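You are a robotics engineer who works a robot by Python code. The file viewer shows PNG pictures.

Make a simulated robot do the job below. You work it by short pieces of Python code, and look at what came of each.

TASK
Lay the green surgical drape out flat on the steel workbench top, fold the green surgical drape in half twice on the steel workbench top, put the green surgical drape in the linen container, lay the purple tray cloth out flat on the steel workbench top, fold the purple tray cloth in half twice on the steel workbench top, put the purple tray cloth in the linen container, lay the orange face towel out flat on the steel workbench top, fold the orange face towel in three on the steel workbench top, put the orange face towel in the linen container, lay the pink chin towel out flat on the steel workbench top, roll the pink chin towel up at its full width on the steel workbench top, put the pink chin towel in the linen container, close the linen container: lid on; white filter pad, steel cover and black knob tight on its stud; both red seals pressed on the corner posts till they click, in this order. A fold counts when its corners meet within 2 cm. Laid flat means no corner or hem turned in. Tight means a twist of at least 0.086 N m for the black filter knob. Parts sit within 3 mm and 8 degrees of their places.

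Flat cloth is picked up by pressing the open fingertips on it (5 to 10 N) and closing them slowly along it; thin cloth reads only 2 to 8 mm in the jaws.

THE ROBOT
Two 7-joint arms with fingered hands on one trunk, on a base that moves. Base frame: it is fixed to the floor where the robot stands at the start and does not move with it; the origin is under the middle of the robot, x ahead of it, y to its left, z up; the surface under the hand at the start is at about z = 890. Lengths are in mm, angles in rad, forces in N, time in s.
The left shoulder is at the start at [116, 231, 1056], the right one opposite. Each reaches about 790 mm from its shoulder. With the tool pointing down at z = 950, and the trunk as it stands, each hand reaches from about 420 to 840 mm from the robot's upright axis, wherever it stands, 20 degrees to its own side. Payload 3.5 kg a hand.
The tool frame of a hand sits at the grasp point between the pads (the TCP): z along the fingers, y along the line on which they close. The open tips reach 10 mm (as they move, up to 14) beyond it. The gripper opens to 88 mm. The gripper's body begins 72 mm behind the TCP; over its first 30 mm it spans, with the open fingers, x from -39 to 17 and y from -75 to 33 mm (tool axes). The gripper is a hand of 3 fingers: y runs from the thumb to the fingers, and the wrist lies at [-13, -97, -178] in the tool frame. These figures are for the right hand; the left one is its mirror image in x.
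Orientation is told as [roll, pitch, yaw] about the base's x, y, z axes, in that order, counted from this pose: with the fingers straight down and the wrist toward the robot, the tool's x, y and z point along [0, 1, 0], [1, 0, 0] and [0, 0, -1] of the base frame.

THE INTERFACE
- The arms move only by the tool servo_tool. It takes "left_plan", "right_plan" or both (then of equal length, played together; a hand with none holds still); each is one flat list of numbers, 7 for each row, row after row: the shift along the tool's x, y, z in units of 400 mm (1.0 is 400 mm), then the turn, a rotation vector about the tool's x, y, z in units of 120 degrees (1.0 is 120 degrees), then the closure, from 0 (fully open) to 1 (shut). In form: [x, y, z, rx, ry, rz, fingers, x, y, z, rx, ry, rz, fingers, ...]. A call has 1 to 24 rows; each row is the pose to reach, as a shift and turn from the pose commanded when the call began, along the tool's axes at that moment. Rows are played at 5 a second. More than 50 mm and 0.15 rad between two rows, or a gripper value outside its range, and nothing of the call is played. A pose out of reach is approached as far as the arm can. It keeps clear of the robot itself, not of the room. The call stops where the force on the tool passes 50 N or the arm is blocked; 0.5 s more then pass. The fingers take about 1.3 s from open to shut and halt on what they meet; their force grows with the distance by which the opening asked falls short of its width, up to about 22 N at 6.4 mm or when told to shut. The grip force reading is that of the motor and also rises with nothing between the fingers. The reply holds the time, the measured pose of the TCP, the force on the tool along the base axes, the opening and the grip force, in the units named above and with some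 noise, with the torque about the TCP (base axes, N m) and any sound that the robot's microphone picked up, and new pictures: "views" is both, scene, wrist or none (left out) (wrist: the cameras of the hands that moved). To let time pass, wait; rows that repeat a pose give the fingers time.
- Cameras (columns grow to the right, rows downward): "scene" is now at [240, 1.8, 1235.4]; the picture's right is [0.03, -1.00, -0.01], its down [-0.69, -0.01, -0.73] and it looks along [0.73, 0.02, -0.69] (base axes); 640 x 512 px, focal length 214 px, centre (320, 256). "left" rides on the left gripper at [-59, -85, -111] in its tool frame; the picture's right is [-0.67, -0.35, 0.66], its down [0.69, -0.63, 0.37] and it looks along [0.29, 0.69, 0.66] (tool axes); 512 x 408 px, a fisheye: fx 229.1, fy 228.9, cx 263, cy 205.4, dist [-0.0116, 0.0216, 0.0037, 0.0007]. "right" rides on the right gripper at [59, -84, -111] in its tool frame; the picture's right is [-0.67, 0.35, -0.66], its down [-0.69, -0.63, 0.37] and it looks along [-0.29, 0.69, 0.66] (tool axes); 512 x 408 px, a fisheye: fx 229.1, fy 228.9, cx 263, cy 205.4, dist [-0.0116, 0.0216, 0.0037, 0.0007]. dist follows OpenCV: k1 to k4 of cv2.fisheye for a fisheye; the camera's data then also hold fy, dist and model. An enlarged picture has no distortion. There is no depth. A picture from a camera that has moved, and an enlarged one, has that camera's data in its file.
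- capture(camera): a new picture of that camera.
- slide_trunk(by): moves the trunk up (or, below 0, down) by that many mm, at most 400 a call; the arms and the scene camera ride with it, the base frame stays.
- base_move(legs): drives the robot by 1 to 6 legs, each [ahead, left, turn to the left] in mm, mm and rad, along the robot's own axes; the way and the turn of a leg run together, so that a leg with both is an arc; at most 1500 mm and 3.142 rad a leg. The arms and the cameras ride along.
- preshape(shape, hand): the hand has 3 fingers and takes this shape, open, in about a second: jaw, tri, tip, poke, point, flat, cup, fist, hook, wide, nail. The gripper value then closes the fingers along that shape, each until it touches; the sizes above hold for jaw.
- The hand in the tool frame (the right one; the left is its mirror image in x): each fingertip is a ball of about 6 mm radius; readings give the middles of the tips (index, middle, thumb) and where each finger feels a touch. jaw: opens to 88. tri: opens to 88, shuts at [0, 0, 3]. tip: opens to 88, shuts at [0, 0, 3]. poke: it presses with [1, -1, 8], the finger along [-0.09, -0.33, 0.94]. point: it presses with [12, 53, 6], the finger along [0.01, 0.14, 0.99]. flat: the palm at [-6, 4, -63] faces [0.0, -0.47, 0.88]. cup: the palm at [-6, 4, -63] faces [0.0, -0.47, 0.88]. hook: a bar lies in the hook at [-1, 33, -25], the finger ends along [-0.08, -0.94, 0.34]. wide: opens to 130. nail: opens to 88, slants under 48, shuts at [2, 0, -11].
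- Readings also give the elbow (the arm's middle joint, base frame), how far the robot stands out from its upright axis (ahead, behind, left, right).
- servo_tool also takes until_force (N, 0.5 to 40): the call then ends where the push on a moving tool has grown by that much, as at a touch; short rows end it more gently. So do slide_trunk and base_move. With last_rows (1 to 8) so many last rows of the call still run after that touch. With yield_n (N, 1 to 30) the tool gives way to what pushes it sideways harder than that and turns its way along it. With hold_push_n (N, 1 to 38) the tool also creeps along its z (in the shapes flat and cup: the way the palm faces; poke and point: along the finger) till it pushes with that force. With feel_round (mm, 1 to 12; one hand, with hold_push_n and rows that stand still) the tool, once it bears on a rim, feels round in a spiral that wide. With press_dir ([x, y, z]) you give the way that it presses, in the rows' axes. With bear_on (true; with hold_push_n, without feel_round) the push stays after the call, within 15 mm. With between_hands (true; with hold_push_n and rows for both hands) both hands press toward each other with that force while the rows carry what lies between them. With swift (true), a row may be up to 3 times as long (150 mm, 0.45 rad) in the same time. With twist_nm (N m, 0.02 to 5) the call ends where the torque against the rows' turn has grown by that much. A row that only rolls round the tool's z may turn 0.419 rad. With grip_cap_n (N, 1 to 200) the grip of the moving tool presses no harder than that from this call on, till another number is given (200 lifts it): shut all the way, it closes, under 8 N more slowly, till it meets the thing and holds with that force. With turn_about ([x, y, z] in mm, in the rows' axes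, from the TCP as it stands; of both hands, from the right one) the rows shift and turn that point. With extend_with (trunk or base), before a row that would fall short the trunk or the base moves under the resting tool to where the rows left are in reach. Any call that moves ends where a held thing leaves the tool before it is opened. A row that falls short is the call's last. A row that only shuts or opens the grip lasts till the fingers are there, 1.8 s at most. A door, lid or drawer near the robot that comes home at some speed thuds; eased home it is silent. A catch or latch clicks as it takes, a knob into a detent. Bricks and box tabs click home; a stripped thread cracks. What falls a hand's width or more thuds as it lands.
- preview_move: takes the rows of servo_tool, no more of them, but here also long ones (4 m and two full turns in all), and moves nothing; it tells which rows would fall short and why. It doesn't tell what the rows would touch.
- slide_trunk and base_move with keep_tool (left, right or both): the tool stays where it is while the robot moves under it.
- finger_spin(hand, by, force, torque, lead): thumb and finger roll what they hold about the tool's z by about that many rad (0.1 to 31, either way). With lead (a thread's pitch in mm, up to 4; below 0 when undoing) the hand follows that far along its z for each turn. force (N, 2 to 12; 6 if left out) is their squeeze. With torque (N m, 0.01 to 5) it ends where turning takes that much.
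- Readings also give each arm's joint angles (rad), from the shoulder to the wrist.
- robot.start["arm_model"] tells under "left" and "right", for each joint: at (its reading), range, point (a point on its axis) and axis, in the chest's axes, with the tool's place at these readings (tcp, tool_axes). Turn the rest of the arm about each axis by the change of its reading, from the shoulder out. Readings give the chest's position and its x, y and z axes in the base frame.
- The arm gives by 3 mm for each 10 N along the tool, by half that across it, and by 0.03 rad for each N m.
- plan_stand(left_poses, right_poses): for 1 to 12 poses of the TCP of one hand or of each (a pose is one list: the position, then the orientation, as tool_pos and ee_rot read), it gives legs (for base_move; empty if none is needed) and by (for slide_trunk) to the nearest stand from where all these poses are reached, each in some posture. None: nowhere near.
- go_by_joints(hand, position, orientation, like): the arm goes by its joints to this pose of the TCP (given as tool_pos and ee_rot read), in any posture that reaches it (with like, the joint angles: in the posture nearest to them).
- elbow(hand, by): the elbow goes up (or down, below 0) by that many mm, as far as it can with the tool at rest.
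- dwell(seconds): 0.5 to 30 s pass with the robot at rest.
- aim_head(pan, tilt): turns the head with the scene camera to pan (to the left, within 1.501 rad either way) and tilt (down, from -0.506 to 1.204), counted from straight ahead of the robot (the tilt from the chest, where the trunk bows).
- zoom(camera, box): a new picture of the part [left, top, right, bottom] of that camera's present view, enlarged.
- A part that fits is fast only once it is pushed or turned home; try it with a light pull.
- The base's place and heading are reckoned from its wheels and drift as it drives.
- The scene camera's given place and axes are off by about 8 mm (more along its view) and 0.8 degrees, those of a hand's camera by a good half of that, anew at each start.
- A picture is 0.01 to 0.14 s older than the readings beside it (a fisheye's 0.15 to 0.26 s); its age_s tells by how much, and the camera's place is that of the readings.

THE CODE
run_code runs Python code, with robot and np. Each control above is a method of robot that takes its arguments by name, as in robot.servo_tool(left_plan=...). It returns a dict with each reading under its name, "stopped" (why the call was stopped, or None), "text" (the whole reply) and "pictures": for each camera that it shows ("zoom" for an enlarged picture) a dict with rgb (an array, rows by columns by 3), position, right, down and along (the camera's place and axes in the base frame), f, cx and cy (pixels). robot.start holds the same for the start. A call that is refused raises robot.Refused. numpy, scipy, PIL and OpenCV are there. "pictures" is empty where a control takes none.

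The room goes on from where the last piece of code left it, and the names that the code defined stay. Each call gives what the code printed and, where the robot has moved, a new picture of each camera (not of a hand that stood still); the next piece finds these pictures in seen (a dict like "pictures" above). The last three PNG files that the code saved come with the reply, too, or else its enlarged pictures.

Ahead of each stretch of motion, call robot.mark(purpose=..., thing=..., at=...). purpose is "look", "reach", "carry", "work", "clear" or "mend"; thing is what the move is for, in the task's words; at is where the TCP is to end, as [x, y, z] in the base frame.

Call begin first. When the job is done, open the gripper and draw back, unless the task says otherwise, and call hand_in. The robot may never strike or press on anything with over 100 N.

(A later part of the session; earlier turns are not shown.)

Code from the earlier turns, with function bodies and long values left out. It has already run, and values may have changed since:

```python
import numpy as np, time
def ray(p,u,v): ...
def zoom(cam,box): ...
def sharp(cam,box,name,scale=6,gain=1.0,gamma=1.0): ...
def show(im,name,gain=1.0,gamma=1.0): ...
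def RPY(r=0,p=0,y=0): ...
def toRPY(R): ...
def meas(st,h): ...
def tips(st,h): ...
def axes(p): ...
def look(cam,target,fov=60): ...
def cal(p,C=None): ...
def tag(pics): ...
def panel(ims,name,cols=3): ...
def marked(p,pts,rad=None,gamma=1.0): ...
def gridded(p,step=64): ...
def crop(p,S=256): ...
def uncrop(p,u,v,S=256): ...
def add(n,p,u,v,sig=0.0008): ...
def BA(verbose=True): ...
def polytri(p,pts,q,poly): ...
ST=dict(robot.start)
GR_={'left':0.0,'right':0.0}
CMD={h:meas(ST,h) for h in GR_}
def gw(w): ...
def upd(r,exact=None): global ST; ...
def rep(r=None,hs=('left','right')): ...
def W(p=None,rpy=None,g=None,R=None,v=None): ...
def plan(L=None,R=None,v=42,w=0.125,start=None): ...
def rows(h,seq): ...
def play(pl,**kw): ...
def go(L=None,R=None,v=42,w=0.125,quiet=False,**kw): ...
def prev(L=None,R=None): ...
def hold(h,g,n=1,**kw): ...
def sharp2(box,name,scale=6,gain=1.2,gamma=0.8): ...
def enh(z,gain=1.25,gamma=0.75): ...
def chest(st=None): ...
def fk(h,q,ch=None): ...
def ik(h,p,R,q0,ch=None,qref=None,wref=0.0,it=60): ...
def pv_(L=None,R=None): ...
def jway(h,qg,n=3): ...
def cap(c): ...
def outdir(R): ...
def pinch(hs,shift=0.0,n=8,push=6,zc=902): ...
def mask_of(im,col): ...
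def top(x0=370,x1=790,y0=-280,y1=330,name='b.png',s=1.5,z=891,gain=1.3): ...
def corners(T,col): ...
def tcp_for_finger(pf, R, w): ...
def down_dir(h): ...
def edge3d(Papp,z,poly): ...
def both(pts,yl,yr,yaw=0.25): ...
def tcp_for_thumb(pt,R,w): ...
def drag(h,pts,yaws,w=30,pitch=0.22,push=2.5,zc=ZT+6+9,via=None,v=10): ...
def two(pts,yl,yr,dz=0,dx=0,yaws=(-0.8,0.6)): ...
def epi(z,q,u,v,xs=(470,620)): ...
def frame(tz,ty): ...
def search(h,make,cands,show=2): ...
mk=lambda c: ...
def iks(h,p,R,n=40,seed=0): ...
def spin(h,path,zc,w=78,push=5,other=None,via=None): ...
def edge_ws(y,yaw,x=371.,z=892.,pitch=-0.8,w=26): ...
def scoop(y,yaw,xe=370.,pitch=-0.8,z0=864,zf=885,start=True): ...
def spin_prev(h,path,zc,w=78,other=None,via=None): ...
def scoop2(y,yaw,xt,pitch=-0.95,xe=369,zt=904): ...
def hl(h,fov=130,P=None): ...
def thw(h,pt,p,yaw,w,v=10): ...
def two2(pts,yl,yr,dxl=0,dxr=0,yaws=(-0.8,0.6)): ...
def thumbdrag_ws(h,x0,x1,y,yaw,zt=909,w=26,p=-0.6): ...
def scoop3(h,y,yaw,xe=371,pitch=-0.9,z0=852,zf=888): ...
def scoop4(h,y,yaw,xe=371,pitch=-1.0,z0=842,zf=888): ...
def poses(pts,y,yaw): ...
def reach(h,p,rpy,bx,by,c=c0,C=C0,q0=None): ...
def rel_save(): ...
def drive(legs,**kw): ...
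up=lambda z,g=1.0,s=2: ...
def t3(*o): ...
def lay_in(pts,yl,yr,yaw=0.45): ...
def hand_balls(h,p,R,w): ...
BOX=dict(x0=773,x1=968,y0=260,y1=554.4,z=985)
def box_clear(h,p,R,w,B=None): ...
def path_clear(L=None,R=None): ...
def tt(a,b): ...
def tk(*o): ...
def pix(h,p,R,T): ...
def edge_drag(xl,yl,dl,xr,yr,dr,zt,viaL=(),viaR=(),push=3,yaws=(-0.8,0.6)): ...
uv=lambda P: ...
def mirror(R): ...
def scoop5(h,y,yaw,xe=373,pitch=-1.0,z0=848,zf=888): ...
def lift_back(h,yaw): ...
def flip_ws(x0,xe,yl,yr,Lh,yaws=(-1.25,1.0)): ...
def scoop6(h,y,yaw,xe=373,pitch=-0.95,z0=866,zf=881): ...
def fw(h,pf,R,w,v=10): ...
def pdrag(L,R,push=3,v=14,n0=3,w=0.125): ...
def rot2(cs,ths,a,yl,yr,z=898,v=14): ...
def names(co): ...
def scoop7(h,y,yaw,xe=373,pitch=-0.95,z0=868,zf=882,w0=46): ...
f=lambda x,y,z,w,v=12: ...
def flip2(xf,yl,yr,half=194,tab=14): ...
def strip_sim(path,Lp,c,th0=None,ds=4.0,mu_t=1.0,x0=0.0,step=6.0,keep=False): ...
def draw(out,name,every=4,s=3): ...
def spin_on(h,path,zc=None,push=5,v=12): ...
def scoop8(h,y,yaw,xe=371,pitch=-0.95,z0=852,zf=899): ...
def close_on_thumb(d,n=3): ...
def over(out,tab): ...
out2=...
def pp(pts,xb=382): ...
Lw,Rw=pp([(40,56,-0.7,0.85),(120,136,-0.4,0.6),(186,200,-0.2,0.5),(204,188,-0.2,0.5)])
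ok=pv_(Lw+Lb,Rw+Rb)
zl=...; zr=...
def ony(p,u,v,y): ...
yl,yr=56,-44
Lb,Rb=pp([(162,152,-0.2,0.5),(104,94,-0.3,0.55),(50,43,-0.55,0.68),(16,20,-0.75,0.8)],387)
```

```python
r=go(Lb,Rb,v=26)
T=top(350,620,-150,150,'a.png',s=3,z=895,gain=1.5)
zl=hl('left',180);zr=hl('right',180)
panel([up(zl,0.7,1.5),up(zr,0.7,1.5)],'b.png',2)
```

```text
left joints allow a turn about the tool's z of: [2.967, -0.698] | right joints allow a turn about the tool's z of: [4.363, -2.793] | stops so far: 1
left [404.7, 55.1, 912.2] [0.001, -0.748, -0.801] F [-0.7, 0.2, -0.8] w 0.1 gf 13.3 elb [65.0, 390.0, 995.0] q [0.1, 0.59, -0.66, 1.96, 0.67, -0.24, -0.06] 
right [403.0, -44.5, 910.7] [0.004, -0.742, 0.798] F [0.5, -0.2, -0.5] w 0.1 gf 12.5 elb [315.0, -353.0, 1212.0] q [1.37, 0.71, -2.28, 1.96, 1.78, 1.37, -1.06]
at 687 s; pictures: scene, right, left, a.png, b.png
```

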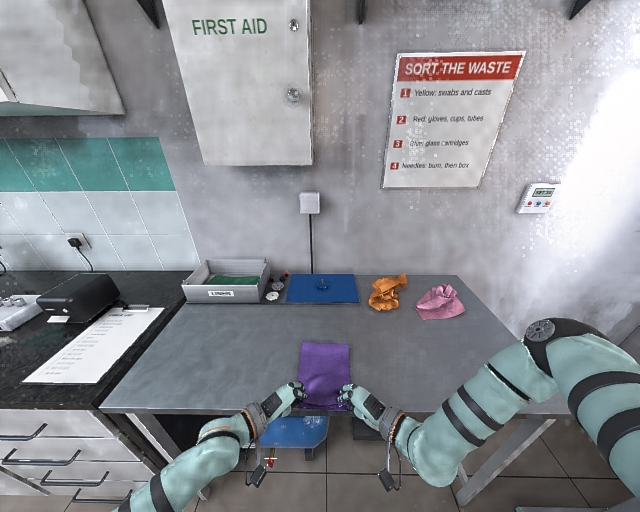

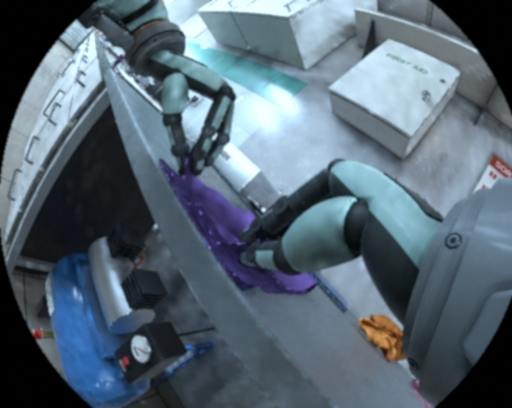

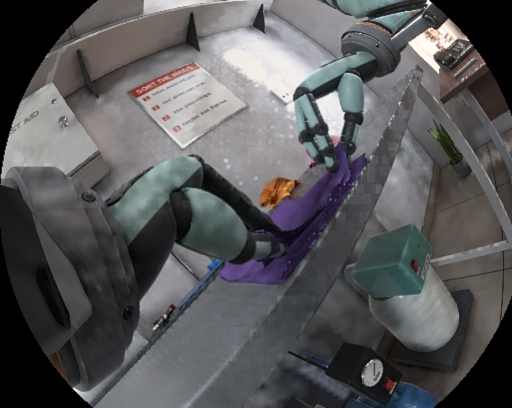

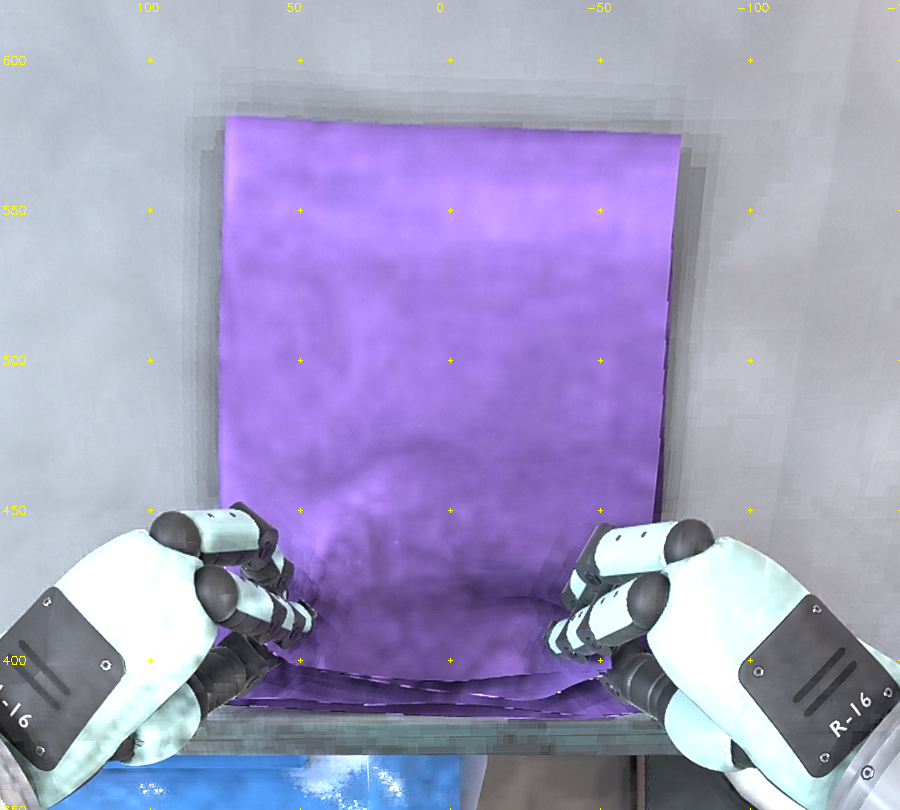

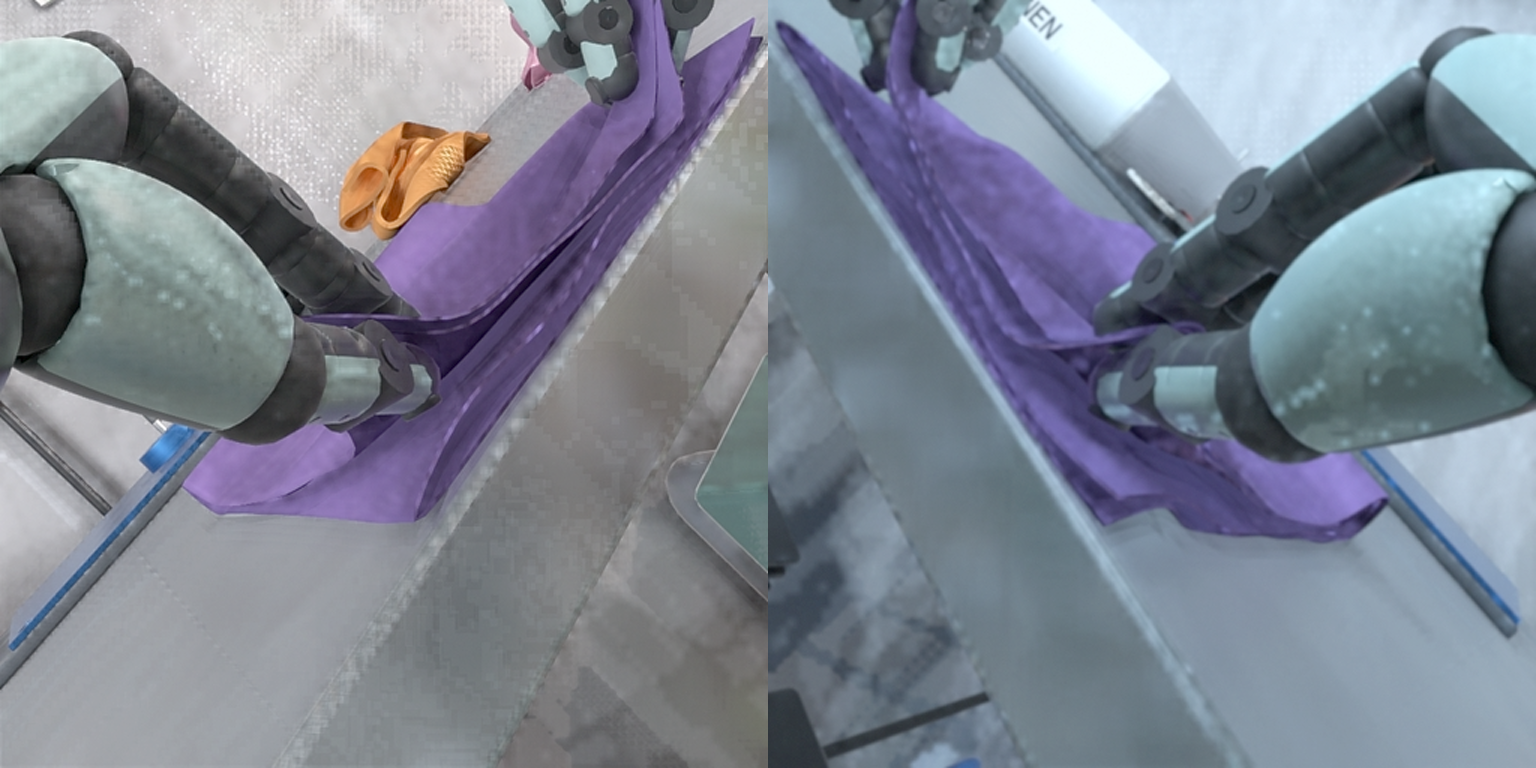

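```python
tl,tr=tips(ST,'left')[2],tips(ST,'right')[2];print(tl,tr,GR_)
def rel_ws(h,t,p,yaw):
    s=1 if h=='left' else -1
    return [thw(h,t+[-3,0,0],p,yaw,8,8),thw(h,t+[-6,2*s,0],p,yaw,22,8),thw(h,t+[-22,10*s,0],p,yaw,26,10),thw(h,t+[-42,24*s,3],p,yaw,28,16),thw(h,t+[-52,36*s,26],p,yaw,32,24)]
Lw=rel_ws('left',tl,-0.75,-0.8);Rw=rel_ws('right',tr,-0.75,0.8)
ok=pv_(Lw,Rw);print(ok)
robot.mark(purpose='clear',thing='purple tray cloth',at=Lw[-1]['p'].round().tolist())
if ok[0]:
    r=go(Lw,Rw)
    T=top(350,620,-150,150,'a.png',s=3,z=895,gain=1.5)
    zl=look('left',np.array([390,0,893.]),170);zr=look('right',np.array([390,0,893.]),170)
    panel([up(zl,0.7,1.8),up(zr,0.7,1.8)],'b.png',2)
```

```text
[402.5  57.3 904.3] [401.  -46.3 902.7] {'left': 1.0, 'right': 1.0}
(True, 7, 'every row is in reach')
left joints allow a turn about the tool's z of: [2.793, -0.698] | right joints allow a turn about the tool's z of: [4.712, -2.618] | stops so far: 1
left [362.1, 83.6, 948.9] [-0.003, -0.747, -0.802] F [0.5, -0.3, 0.0] w 30.7 gf 0.1 elb [20.0, 420.0, 1006.0] q [-0.04, 0.69, -0.57, 2.19, 0.68, -0.33, -0.0] 
right [359.9, -72.0, 945.7] [0.007, -0.74, 0.794] F [0.8, -0.8, 0.3] w 29.2 gf 0.0 elb [280.0, -419.0, 1214.0] q [1.27, 0.95, -2.18, 2.21, 1.74, 1.28, -1.22]
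at 689 s; pictures: scene, right, left, a.png, b.png
```

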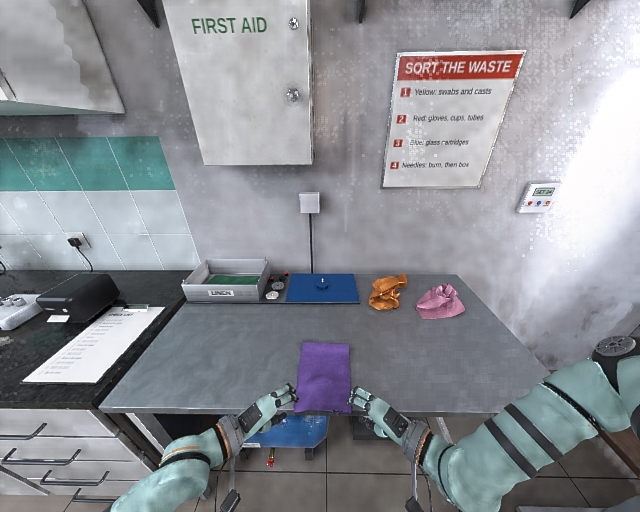

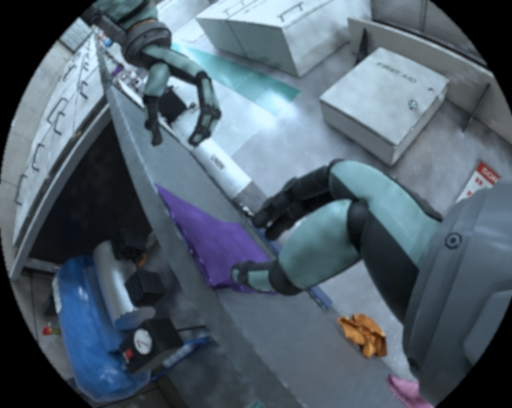

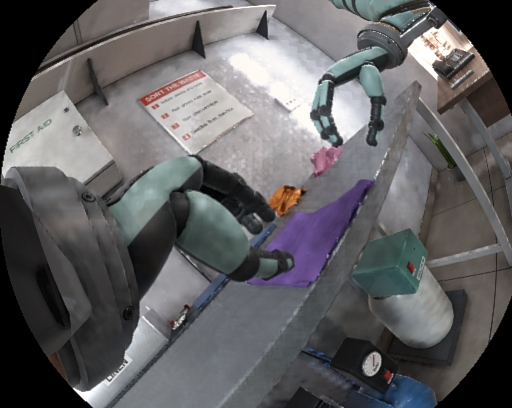

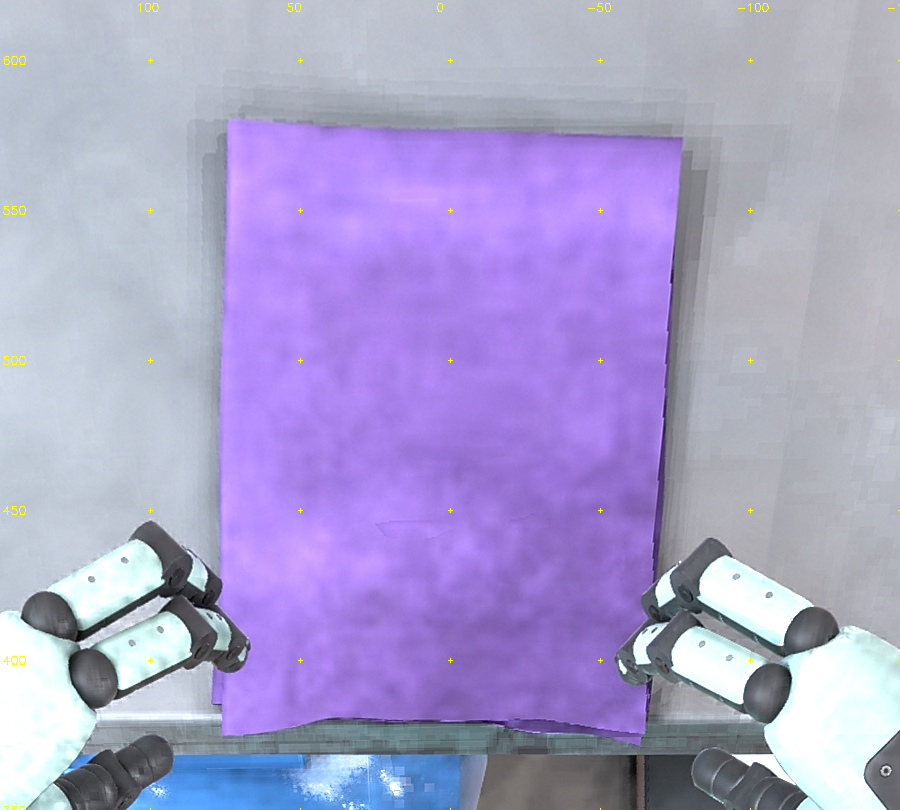

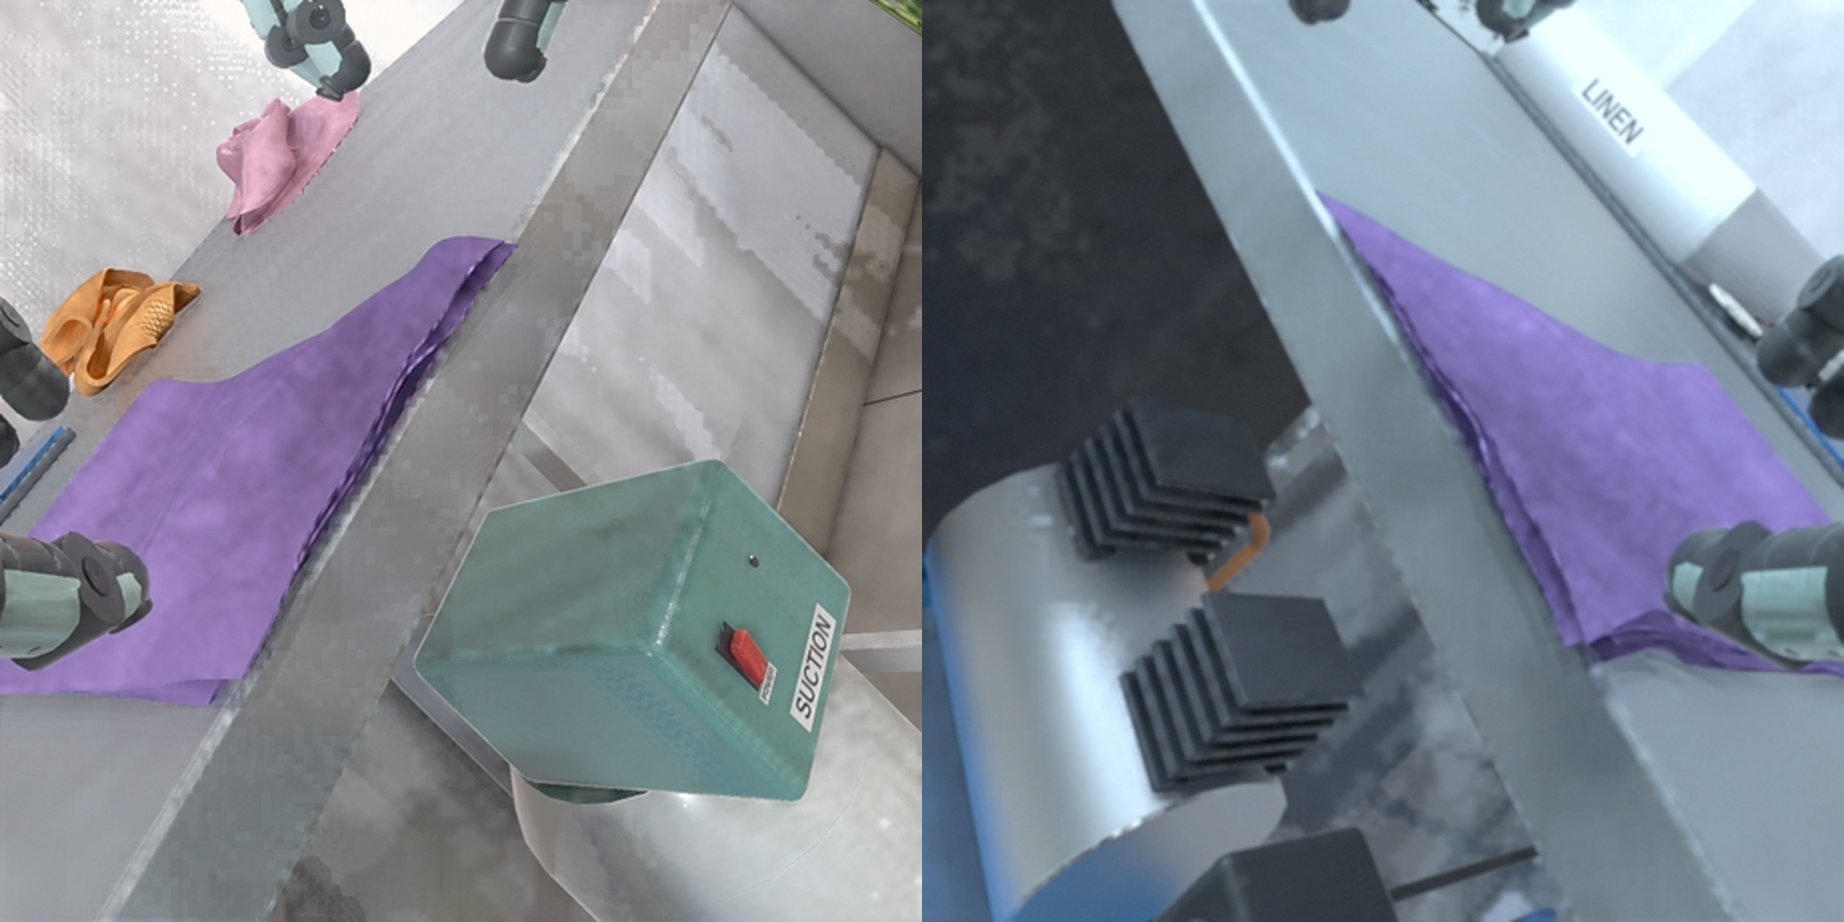

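```python
q0=np.array(ST['right_joint angles']);pt=np.array([400,-170,1000.]);Rt=RPY(0,-0.6,0.7)
q1,e,a=ik('right',pt,Rt,np.array([0.15,0.75,-0.65,2.1,0.6,-0.6,0.4]));print(q1.round(2),e,a)
for t in np.linspace(0,1,7):
    P,Rr,_,pts=fk('right',q0+(q1-q0)*t);print(P.round(),toRPY(Rr).round(2),(P+Rr@np.array([59,-84,-111])).round())
path=[(478,3,0.7),(492,2,0.0),(496,0,-0.5),(490,0,-0.95)]
via=[W([430,50,960],[0,-0.35,-0.1],g=gw(55))]
ws=[W([x,y,905],[0,-0.012,a]) for x,y,a in path]
print(pv_(via+[W(ws[0]['p']+[0,0,22],R=ws[0]['R'],g=gw(78))]+ws,None))
```

```text
[ 0.1  1.  -0.4  2.3  0.8 -0.5  0.4] 0.013735498339092149 3.920434346410737e-05
[357. -72. 947.] [-0.  -0.7  0.8] [ 219. -129.  971.]
[322.  -9. 991.] [ 0.3 -0.9  0.8] [ 200.  -99. 1002.]
[ 302.   15. 1029.] [ 0.5 -1.   0.8] [ 195.  -92. 1027.]
[ 301.   12. 1046.] [ 0.4 -1.   0.9] [ 202. -102. 1040.]
[ 323.  -16. 1040.] [ 0.3 -0.9  1. ] [ 218. -125. 1045.]
[ 361.  -74. 1020.] [ 0.1 -0.8  0.9] [ 239. -160. 1045.]
[ 400. -170. 1000.] [ 0.  -0.6  0.7] [ 261. -210. 1044.]
(True, 29, 'every row is in reach')
at 689 s; pictures: scene
```

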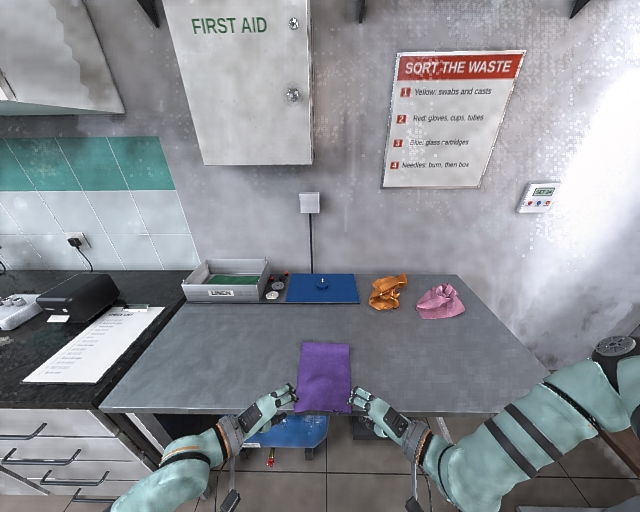

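```python
robot.mark(purpose='clear',thing='purple tray cloth',at=[390,-200,985])
r=upd(robot.go_by_joints(hand='right',position=[390,-200,985],orientation=[0,-0.6,0.7],like=[0.15,0.85,-0.5,2.2,0.7,-0.55,0.4]));rep(r,['right'])
robot.mark(purpose='work',thing='purple tray cloth',at=[490,0,903])
r=spin('left',path,905,78,5,via=via)
T=top(350,620,-150,150,'a.png',s=3,z=895,gain=1.5)
```

```text
stops so far: 1
right [389.2, -201.0, 985.5] [0.006, -0.599, 0.694] F [0.7, -0.2, 0.7] w 30.1 gf 0.1 elb [40.0, -508.0, 1110.0] q [-0.02, 1.13, -0.41, 2.25, 0.76, -0.32, 0.35] 
left joints allow a turn about the tool's z of: [1.396, -1.745] | stops so far: 1
left [490.7, -0.8, 900.8] [0.002, -0.02, -0.95] F [-0.4, -0.4, 7.0] w 76.7 gf 0.0 elb [269.0, 319.0, 1085.0] q [0.87, 0.47, -0.96, 1.52, 1.18, -1.11, 0.38]
at 703 s; pictures: scene, right, left, a.png
```

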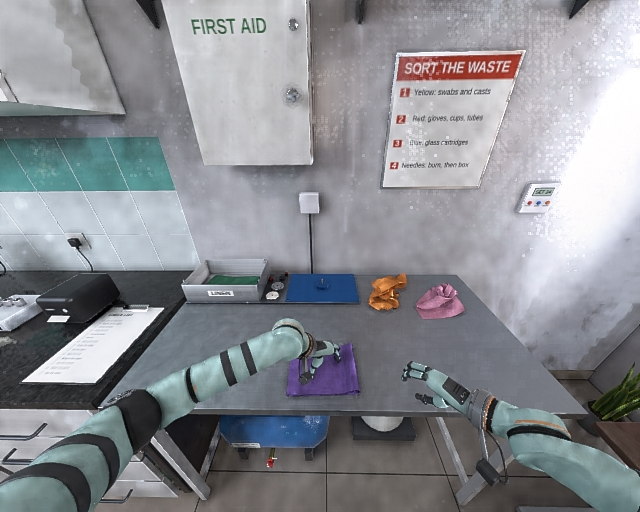

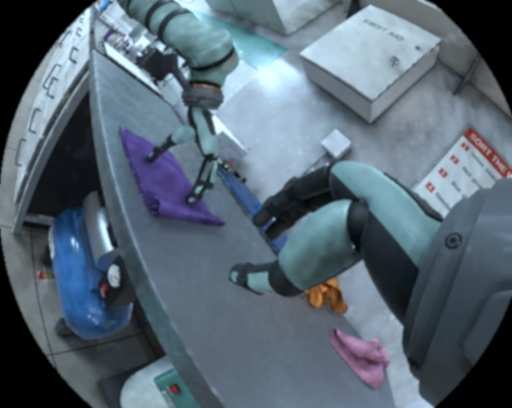

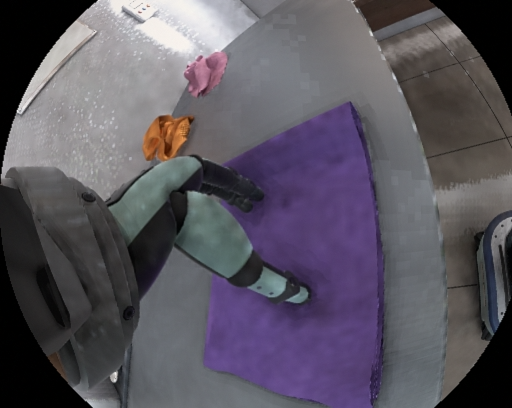

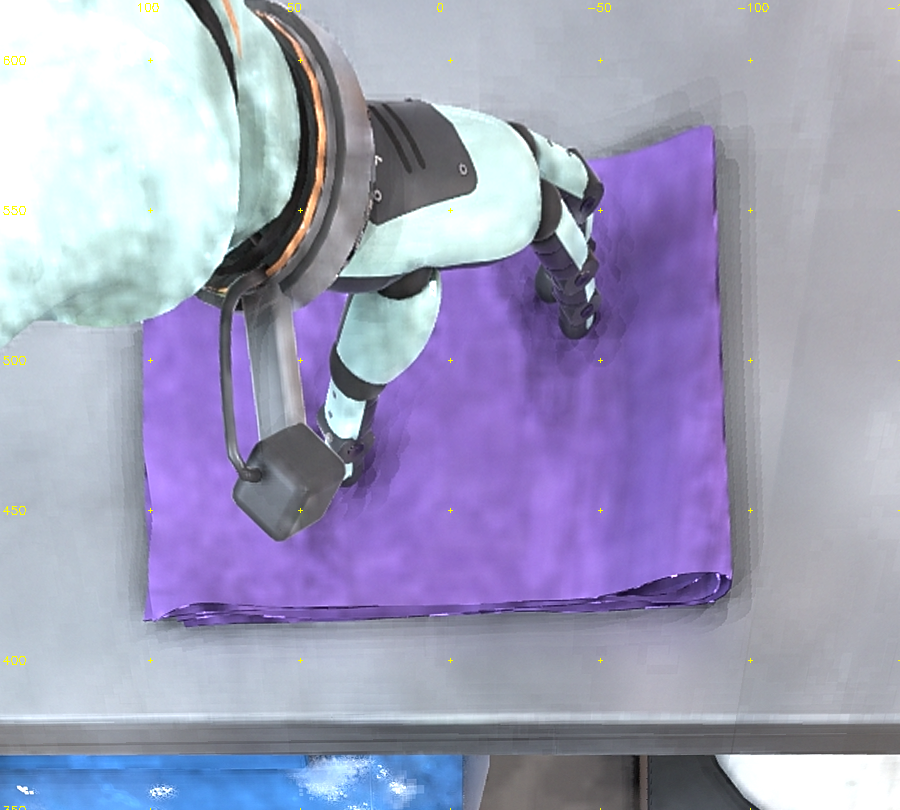

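```python
robot.mark(purpose='reach',thing='purple tray cloth',at=[430,60,915])
viaL=[W(CMD['left'][0]+[0,2,28],g=gw(70),v=16),W([488,40,950],[0,-0.35,-0.88],g=gw(40),v=20)]
viaR=[W([430,-150,975],v=30),W([470,-90,955],g=gw(26),v=30)]
edge_drag(476,68,58,482,-60,65,901,viaL,viaR,push=3,yaws=(-0.8,0.7))
T=top(330,620,-150,150,'a.png',s=3,z=893,gain=1.5)
zl=look('left',np.array([370,0,890.]),220);zr=look('right',np.array([370,0,890.]),220)
panel([up(zl,0.7,1.5),up(zr,0.7,1.5)],'b.png',2)
```

```text
left joints allow a turn about the tool's z of: [3.491, -0.698] | right joints allow a turn about the tool's z of: [0.698, -3.491] | stops so far: 1
left [427.9, 57.4, 912.0] [-0.002, -0.594, -0.801] F [0.8, 0.9, 4.7] w 26.1 gf 0.2 elb [104.0, 394.0, 1008.0] q [0.23, 0.61, -0.68, 1.95, 0.66, -0.49, 0.19] 
right [428.8, -52.1, 912.7] [-0.007, -0.602, 0.705] F [1.1, -0.6, 4.5] w 27.4 gf 0.1 elb [87.0, -368.0, 987.0] q [0.16, 0.52, -0.63, 1.97, 0.44, -0.56, 0.34]
at 709 s; pictures: scene, right, left, a.png, b.png
```

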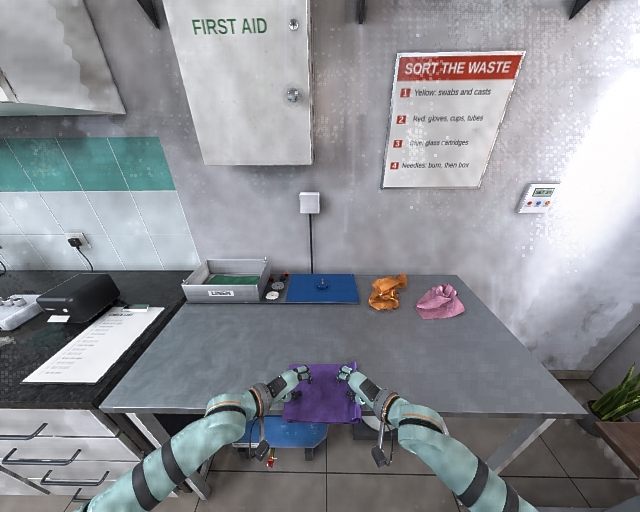

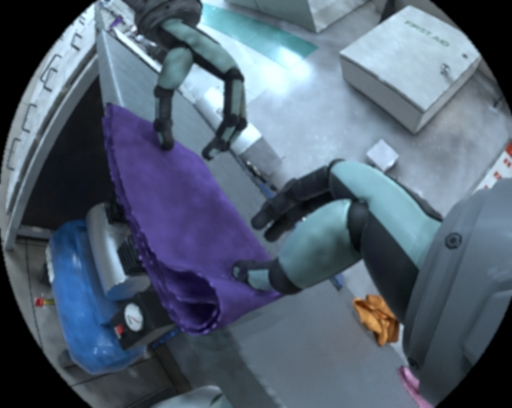

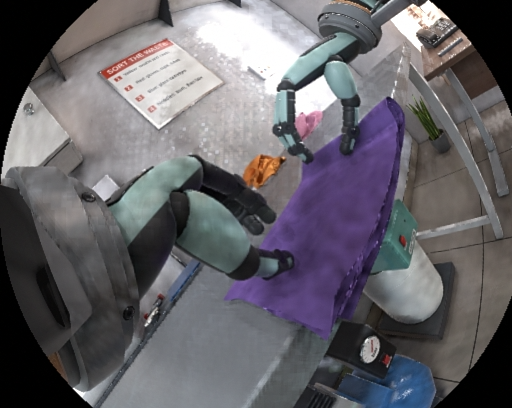

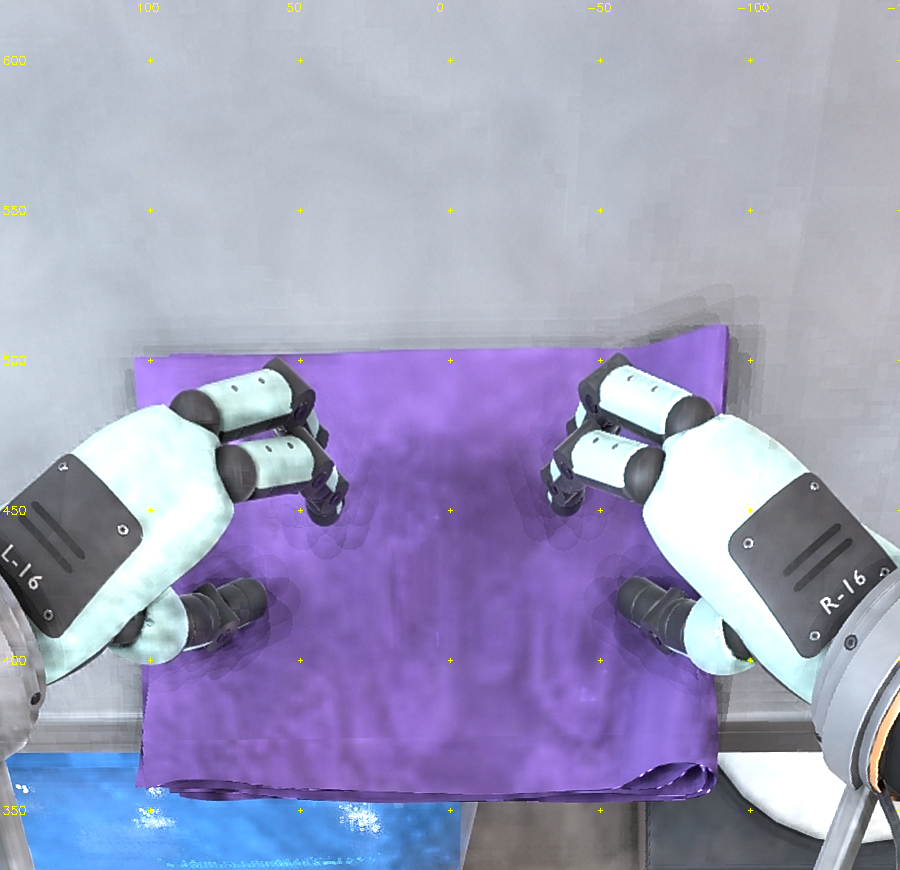

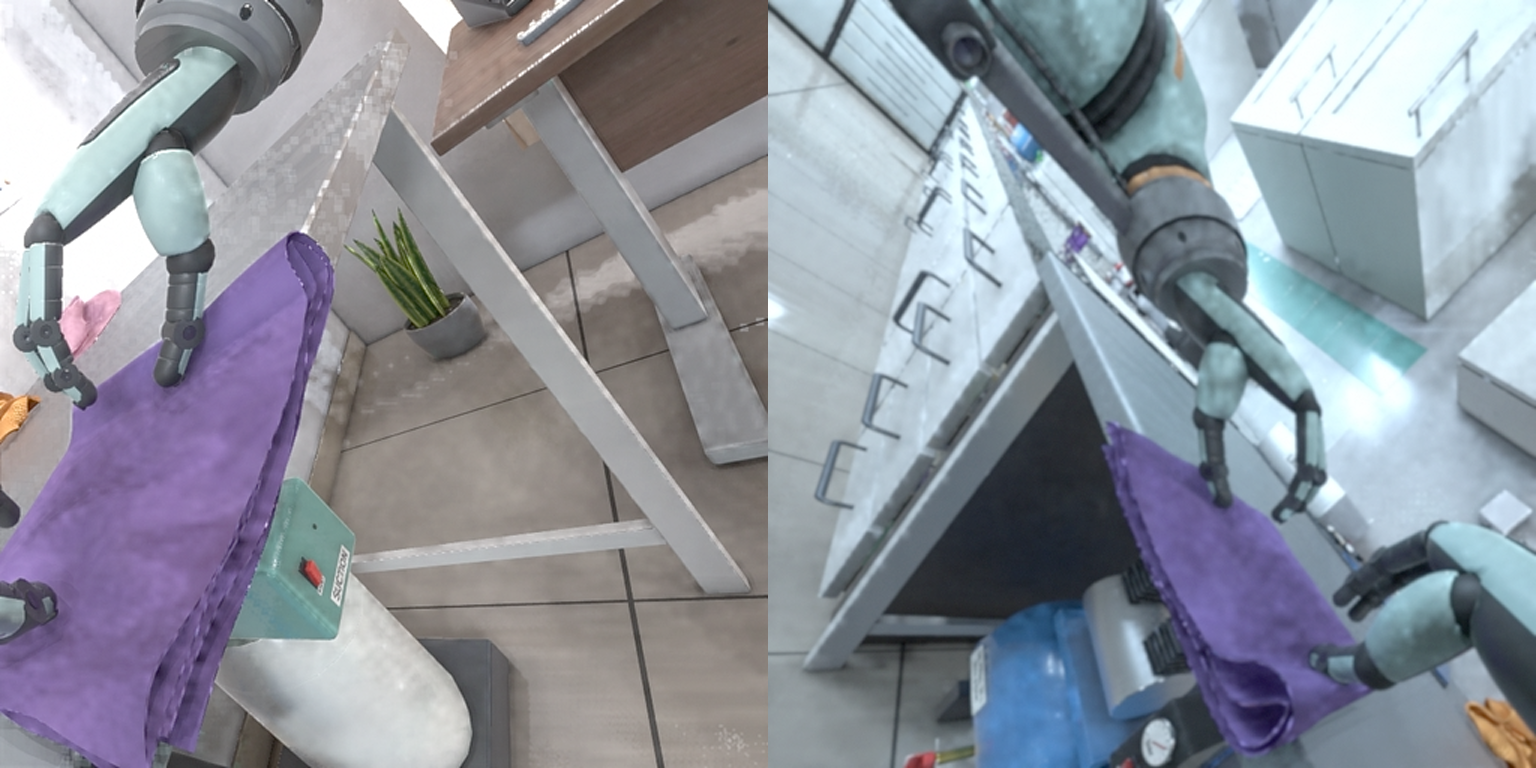

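```python
def lb(h,yaw):
    t=tips(ST,h)[2];s=1 if h=='left' else -1
    return [thw(h,t+[-3,1*s,20],-0.65,yaw,30,16),thw(h,[356,t[1]+14*s,924],-0.8,yaw,44,28)]
Lw=lb('left',-0.8)+scoop8('left',73,-0.75,z0=849,zf=897);Rw=lb('right',0.72)+scoop8('right',-62,0.75,z0=849,zf=897)
ok=pv_(Lw,Rw);print(ok)
robot.mark(purpose='reach',thing='purple tray cloth',at=Lw[-1]['p'].round().tolist())
if ok[0]:
    r=go(Lw,Rw)
    zl=hl('left',150);zr=hl('right',150);zs=look('scene',np.array([380,0,890.]),100)
    panel([up(zl,0.7,1.25),up(zs,0.8,1),up(zr,0.7,1.25)],'a.png',3)
print(BOX)
```

```text
(True, 14, 'every row is in reach')
left joints allow a turn about the tool's z of: [2.793, -0.698] | right joints allow a turn about the tool's z of: [0.698, -2.793] | stops so far: 1
left [377.6, 67.2, 914.2] [0.0, -0.948, -0.751] F [1.3, -0.1, -0.1] w 27.8 gf 12.4 elb [27.0, 398.0, 994.0] q [-0.02, 0.61, -0.68, 1.93, 0.38, 0.14, -0.03] 
right [377.7, -55.0, 912.6] [0.004, -0.948, 0.75] F [0.1, 0.2, -0.1] w 25.5 gf 0.1 elb [24.0, -386.0, 986.0] q [-0.04, 0.56, -0.67, 1.92, 0.2, 0.11, 0.12] 
{'x0': 773, 'x1': 968, 'y0': 260, 'y1': 554.4, 'z': 985}
at 713 s; pictures: scene, right, left, a.png
```

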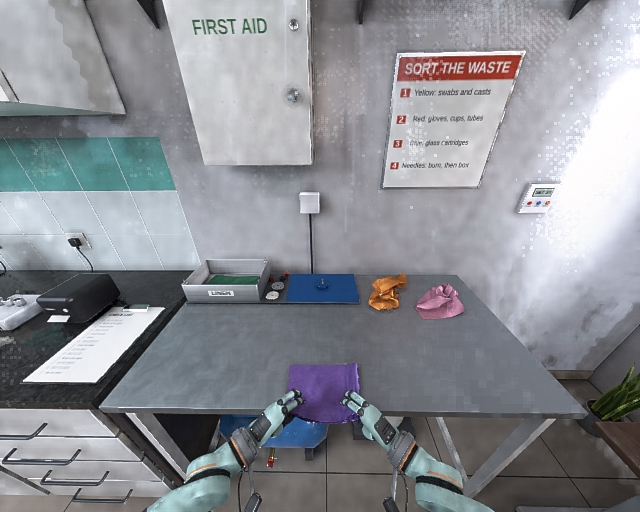

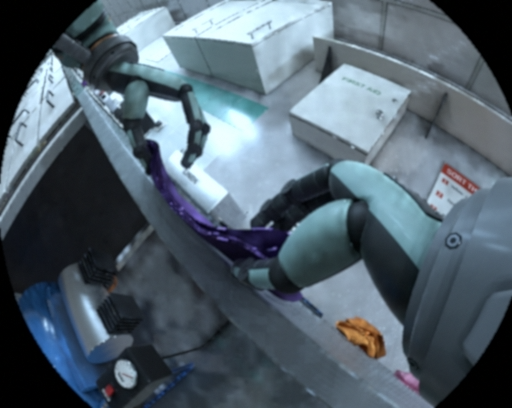

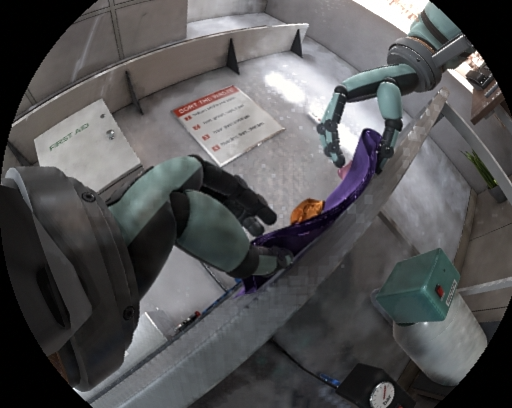

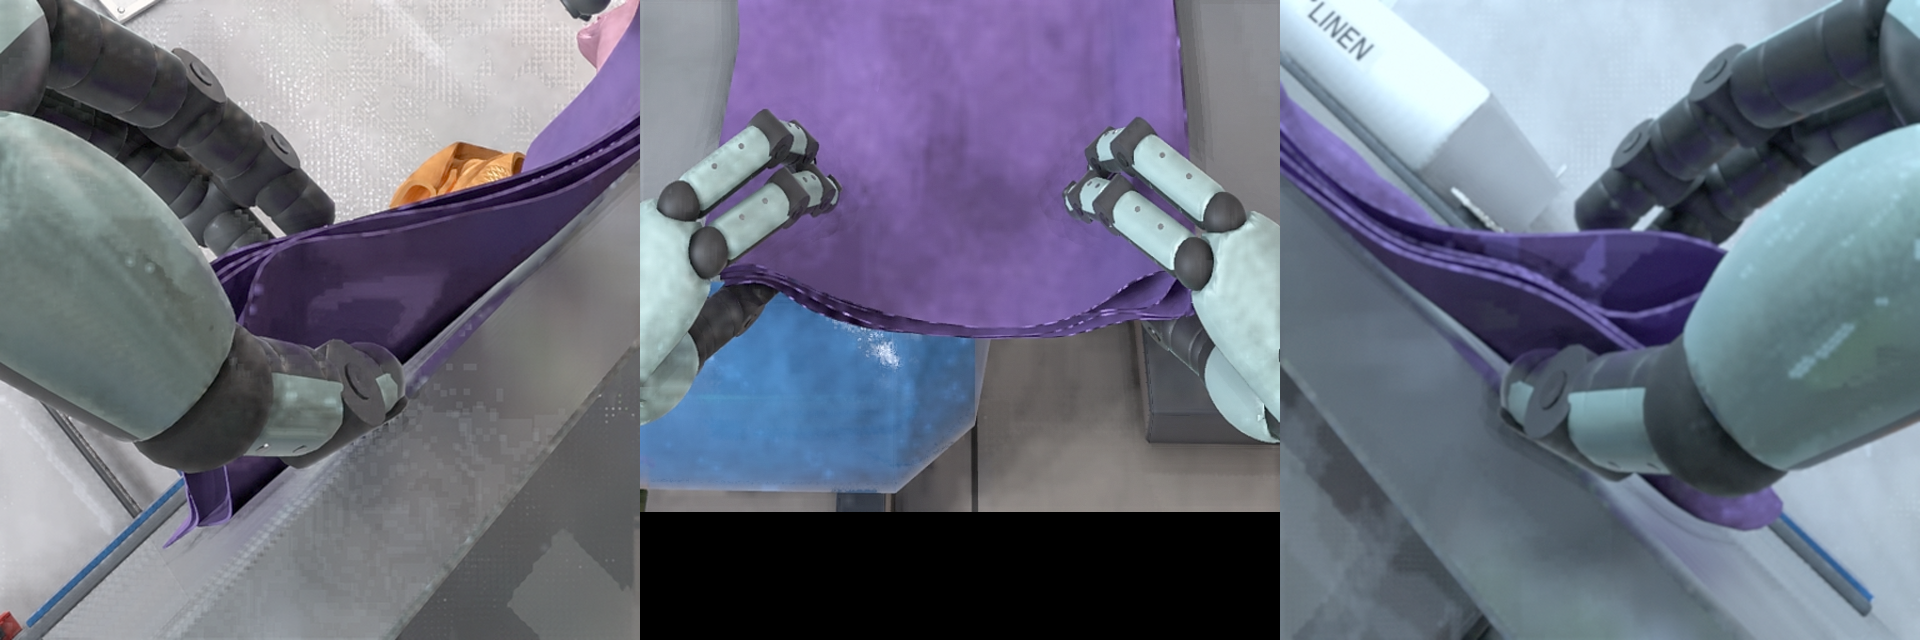

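```python
r=close_on_thumb({'left':([377,73,901],-0.9,-0.75),'right':([376,-61,901],-0.9,0.75)},4)
zl=hl('left',150);zr=hl('right',150);zs=look('scene',np.array([380,0,890.]),100)
panel([up(zl,0.7,1.25),up(zs,0.8,1),up(zr,0.7,1.25)],'a.png',3)
```

```text
left joints allow a turn about the tool's z of: [2.793, -0.698] | right joints allow a turn about the tool's z of: [0.698, -2.793] | stops so far: 1
left [378.1, 71.0, 908.6] [-0.002, -0.899, -0.751] F [0.1, -0.8, 1.3] w 0.0 gf 13.1 elb [28.0, 399.0, 996.0] q [-0.02, 0.61, -0.68, 1.95, 0.4, 0.06, -0.01] 
right [378.6, -59.0, 907.5] [0.009, -0.897, 0.744] F [0.2, 0.3, 0.6] w 0.0 gf 12.9 elb [25.0, -388.0, 989.0] q [-0.03, 0.57, -0.67, 1.94, 0.23, 0.04, 0.15]
at 716 s; pictures: scene, right, left, a.png
```

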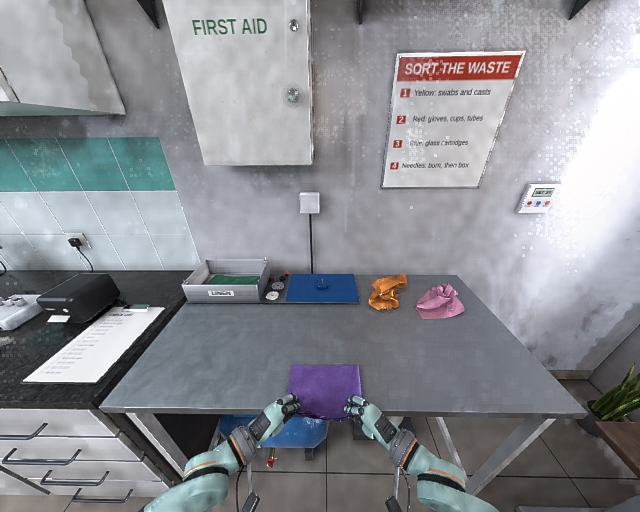

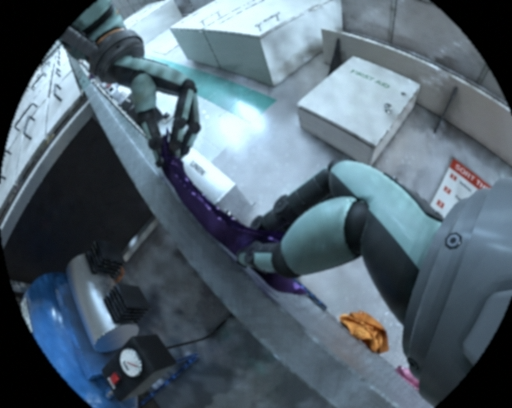

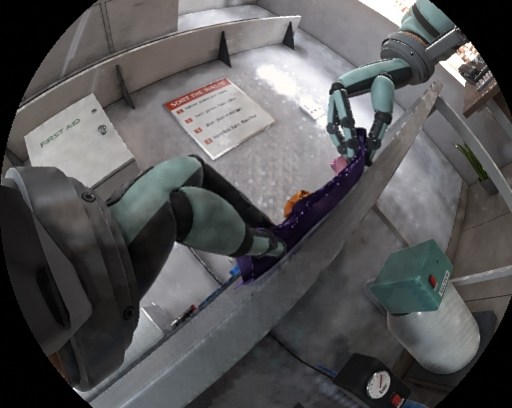

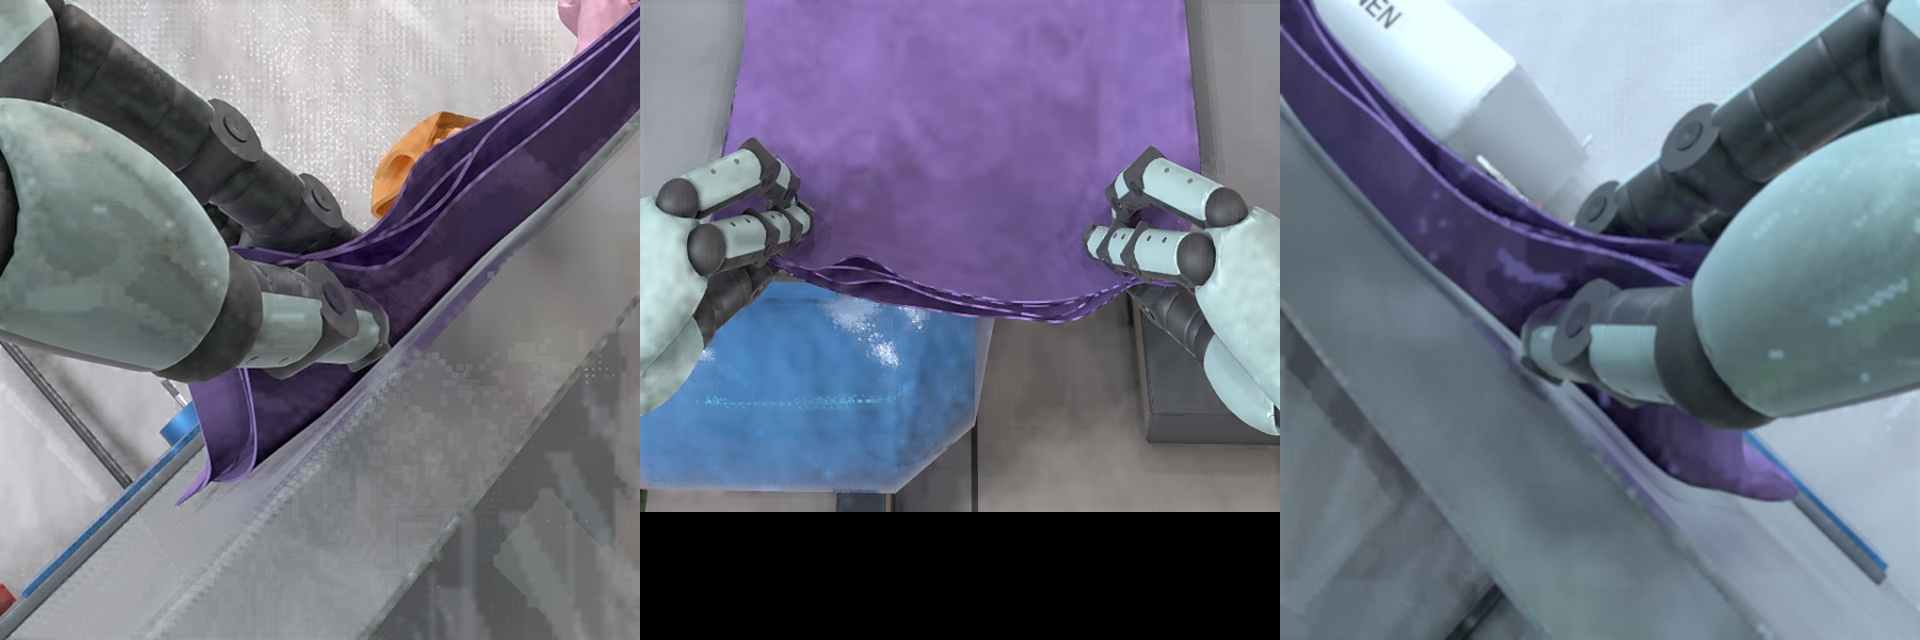

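```python
yl,yr=70.5,-58.5
pts=[(400,945,-0.8,0.7),(470,1040,-0.6,0.55),(570,1120,-0.6,0.45),(660,1142,-0.6,0.45)]
Lw=[W([x,yl,z],[0,p,-a]) for x,z,p,a in pts];Rw=[W([x,yr,z],[0,p,a]) for x,z,p,a in pts]
ok=pv_(Lw,Rw);print(ok)
robot.mark(purpose='carry',thing='purple tray cloth',at=[825,470,938])
if ok[0]:
    r=go(Lw,Rw,v=34)
    zl=hl('left',260);zr=hl('right',260)
    panel([up(zl,0.7,1.5),up(zr,0.7,1.5)],'b.png',2)
```

```text
(True, 11, 'every row is in reach')
left joints allow a turn about the tool's z of: [1.745, -1.222] | right joints allow a turn about the tool's z of: [1.396, -1.571] | stops so far: 1
left [659.5, 69.6, 1141.1] [0.0, -0.597, -0.448] F [0.1, -2.1, 0.9] w 0.0 gf 12.6 elb [284.0, 282.0, 1090.0] q [0.9, 0.3, -0.25, 1.51, 0.76, -1.13, 0.44] 
right [660.9, -56.2, 1140.0] [0.0, -0.598, 0.454] F [0.9, 2.1, -0.4] w 0.0 gf 12.6 elb [291.0, -287.0, 1098.0] q [0.93, 0.34, -0.33, 1.49, 0.75, -1.08, 0.5]
at 720 s; pictures: scene, right, left, b.png
```

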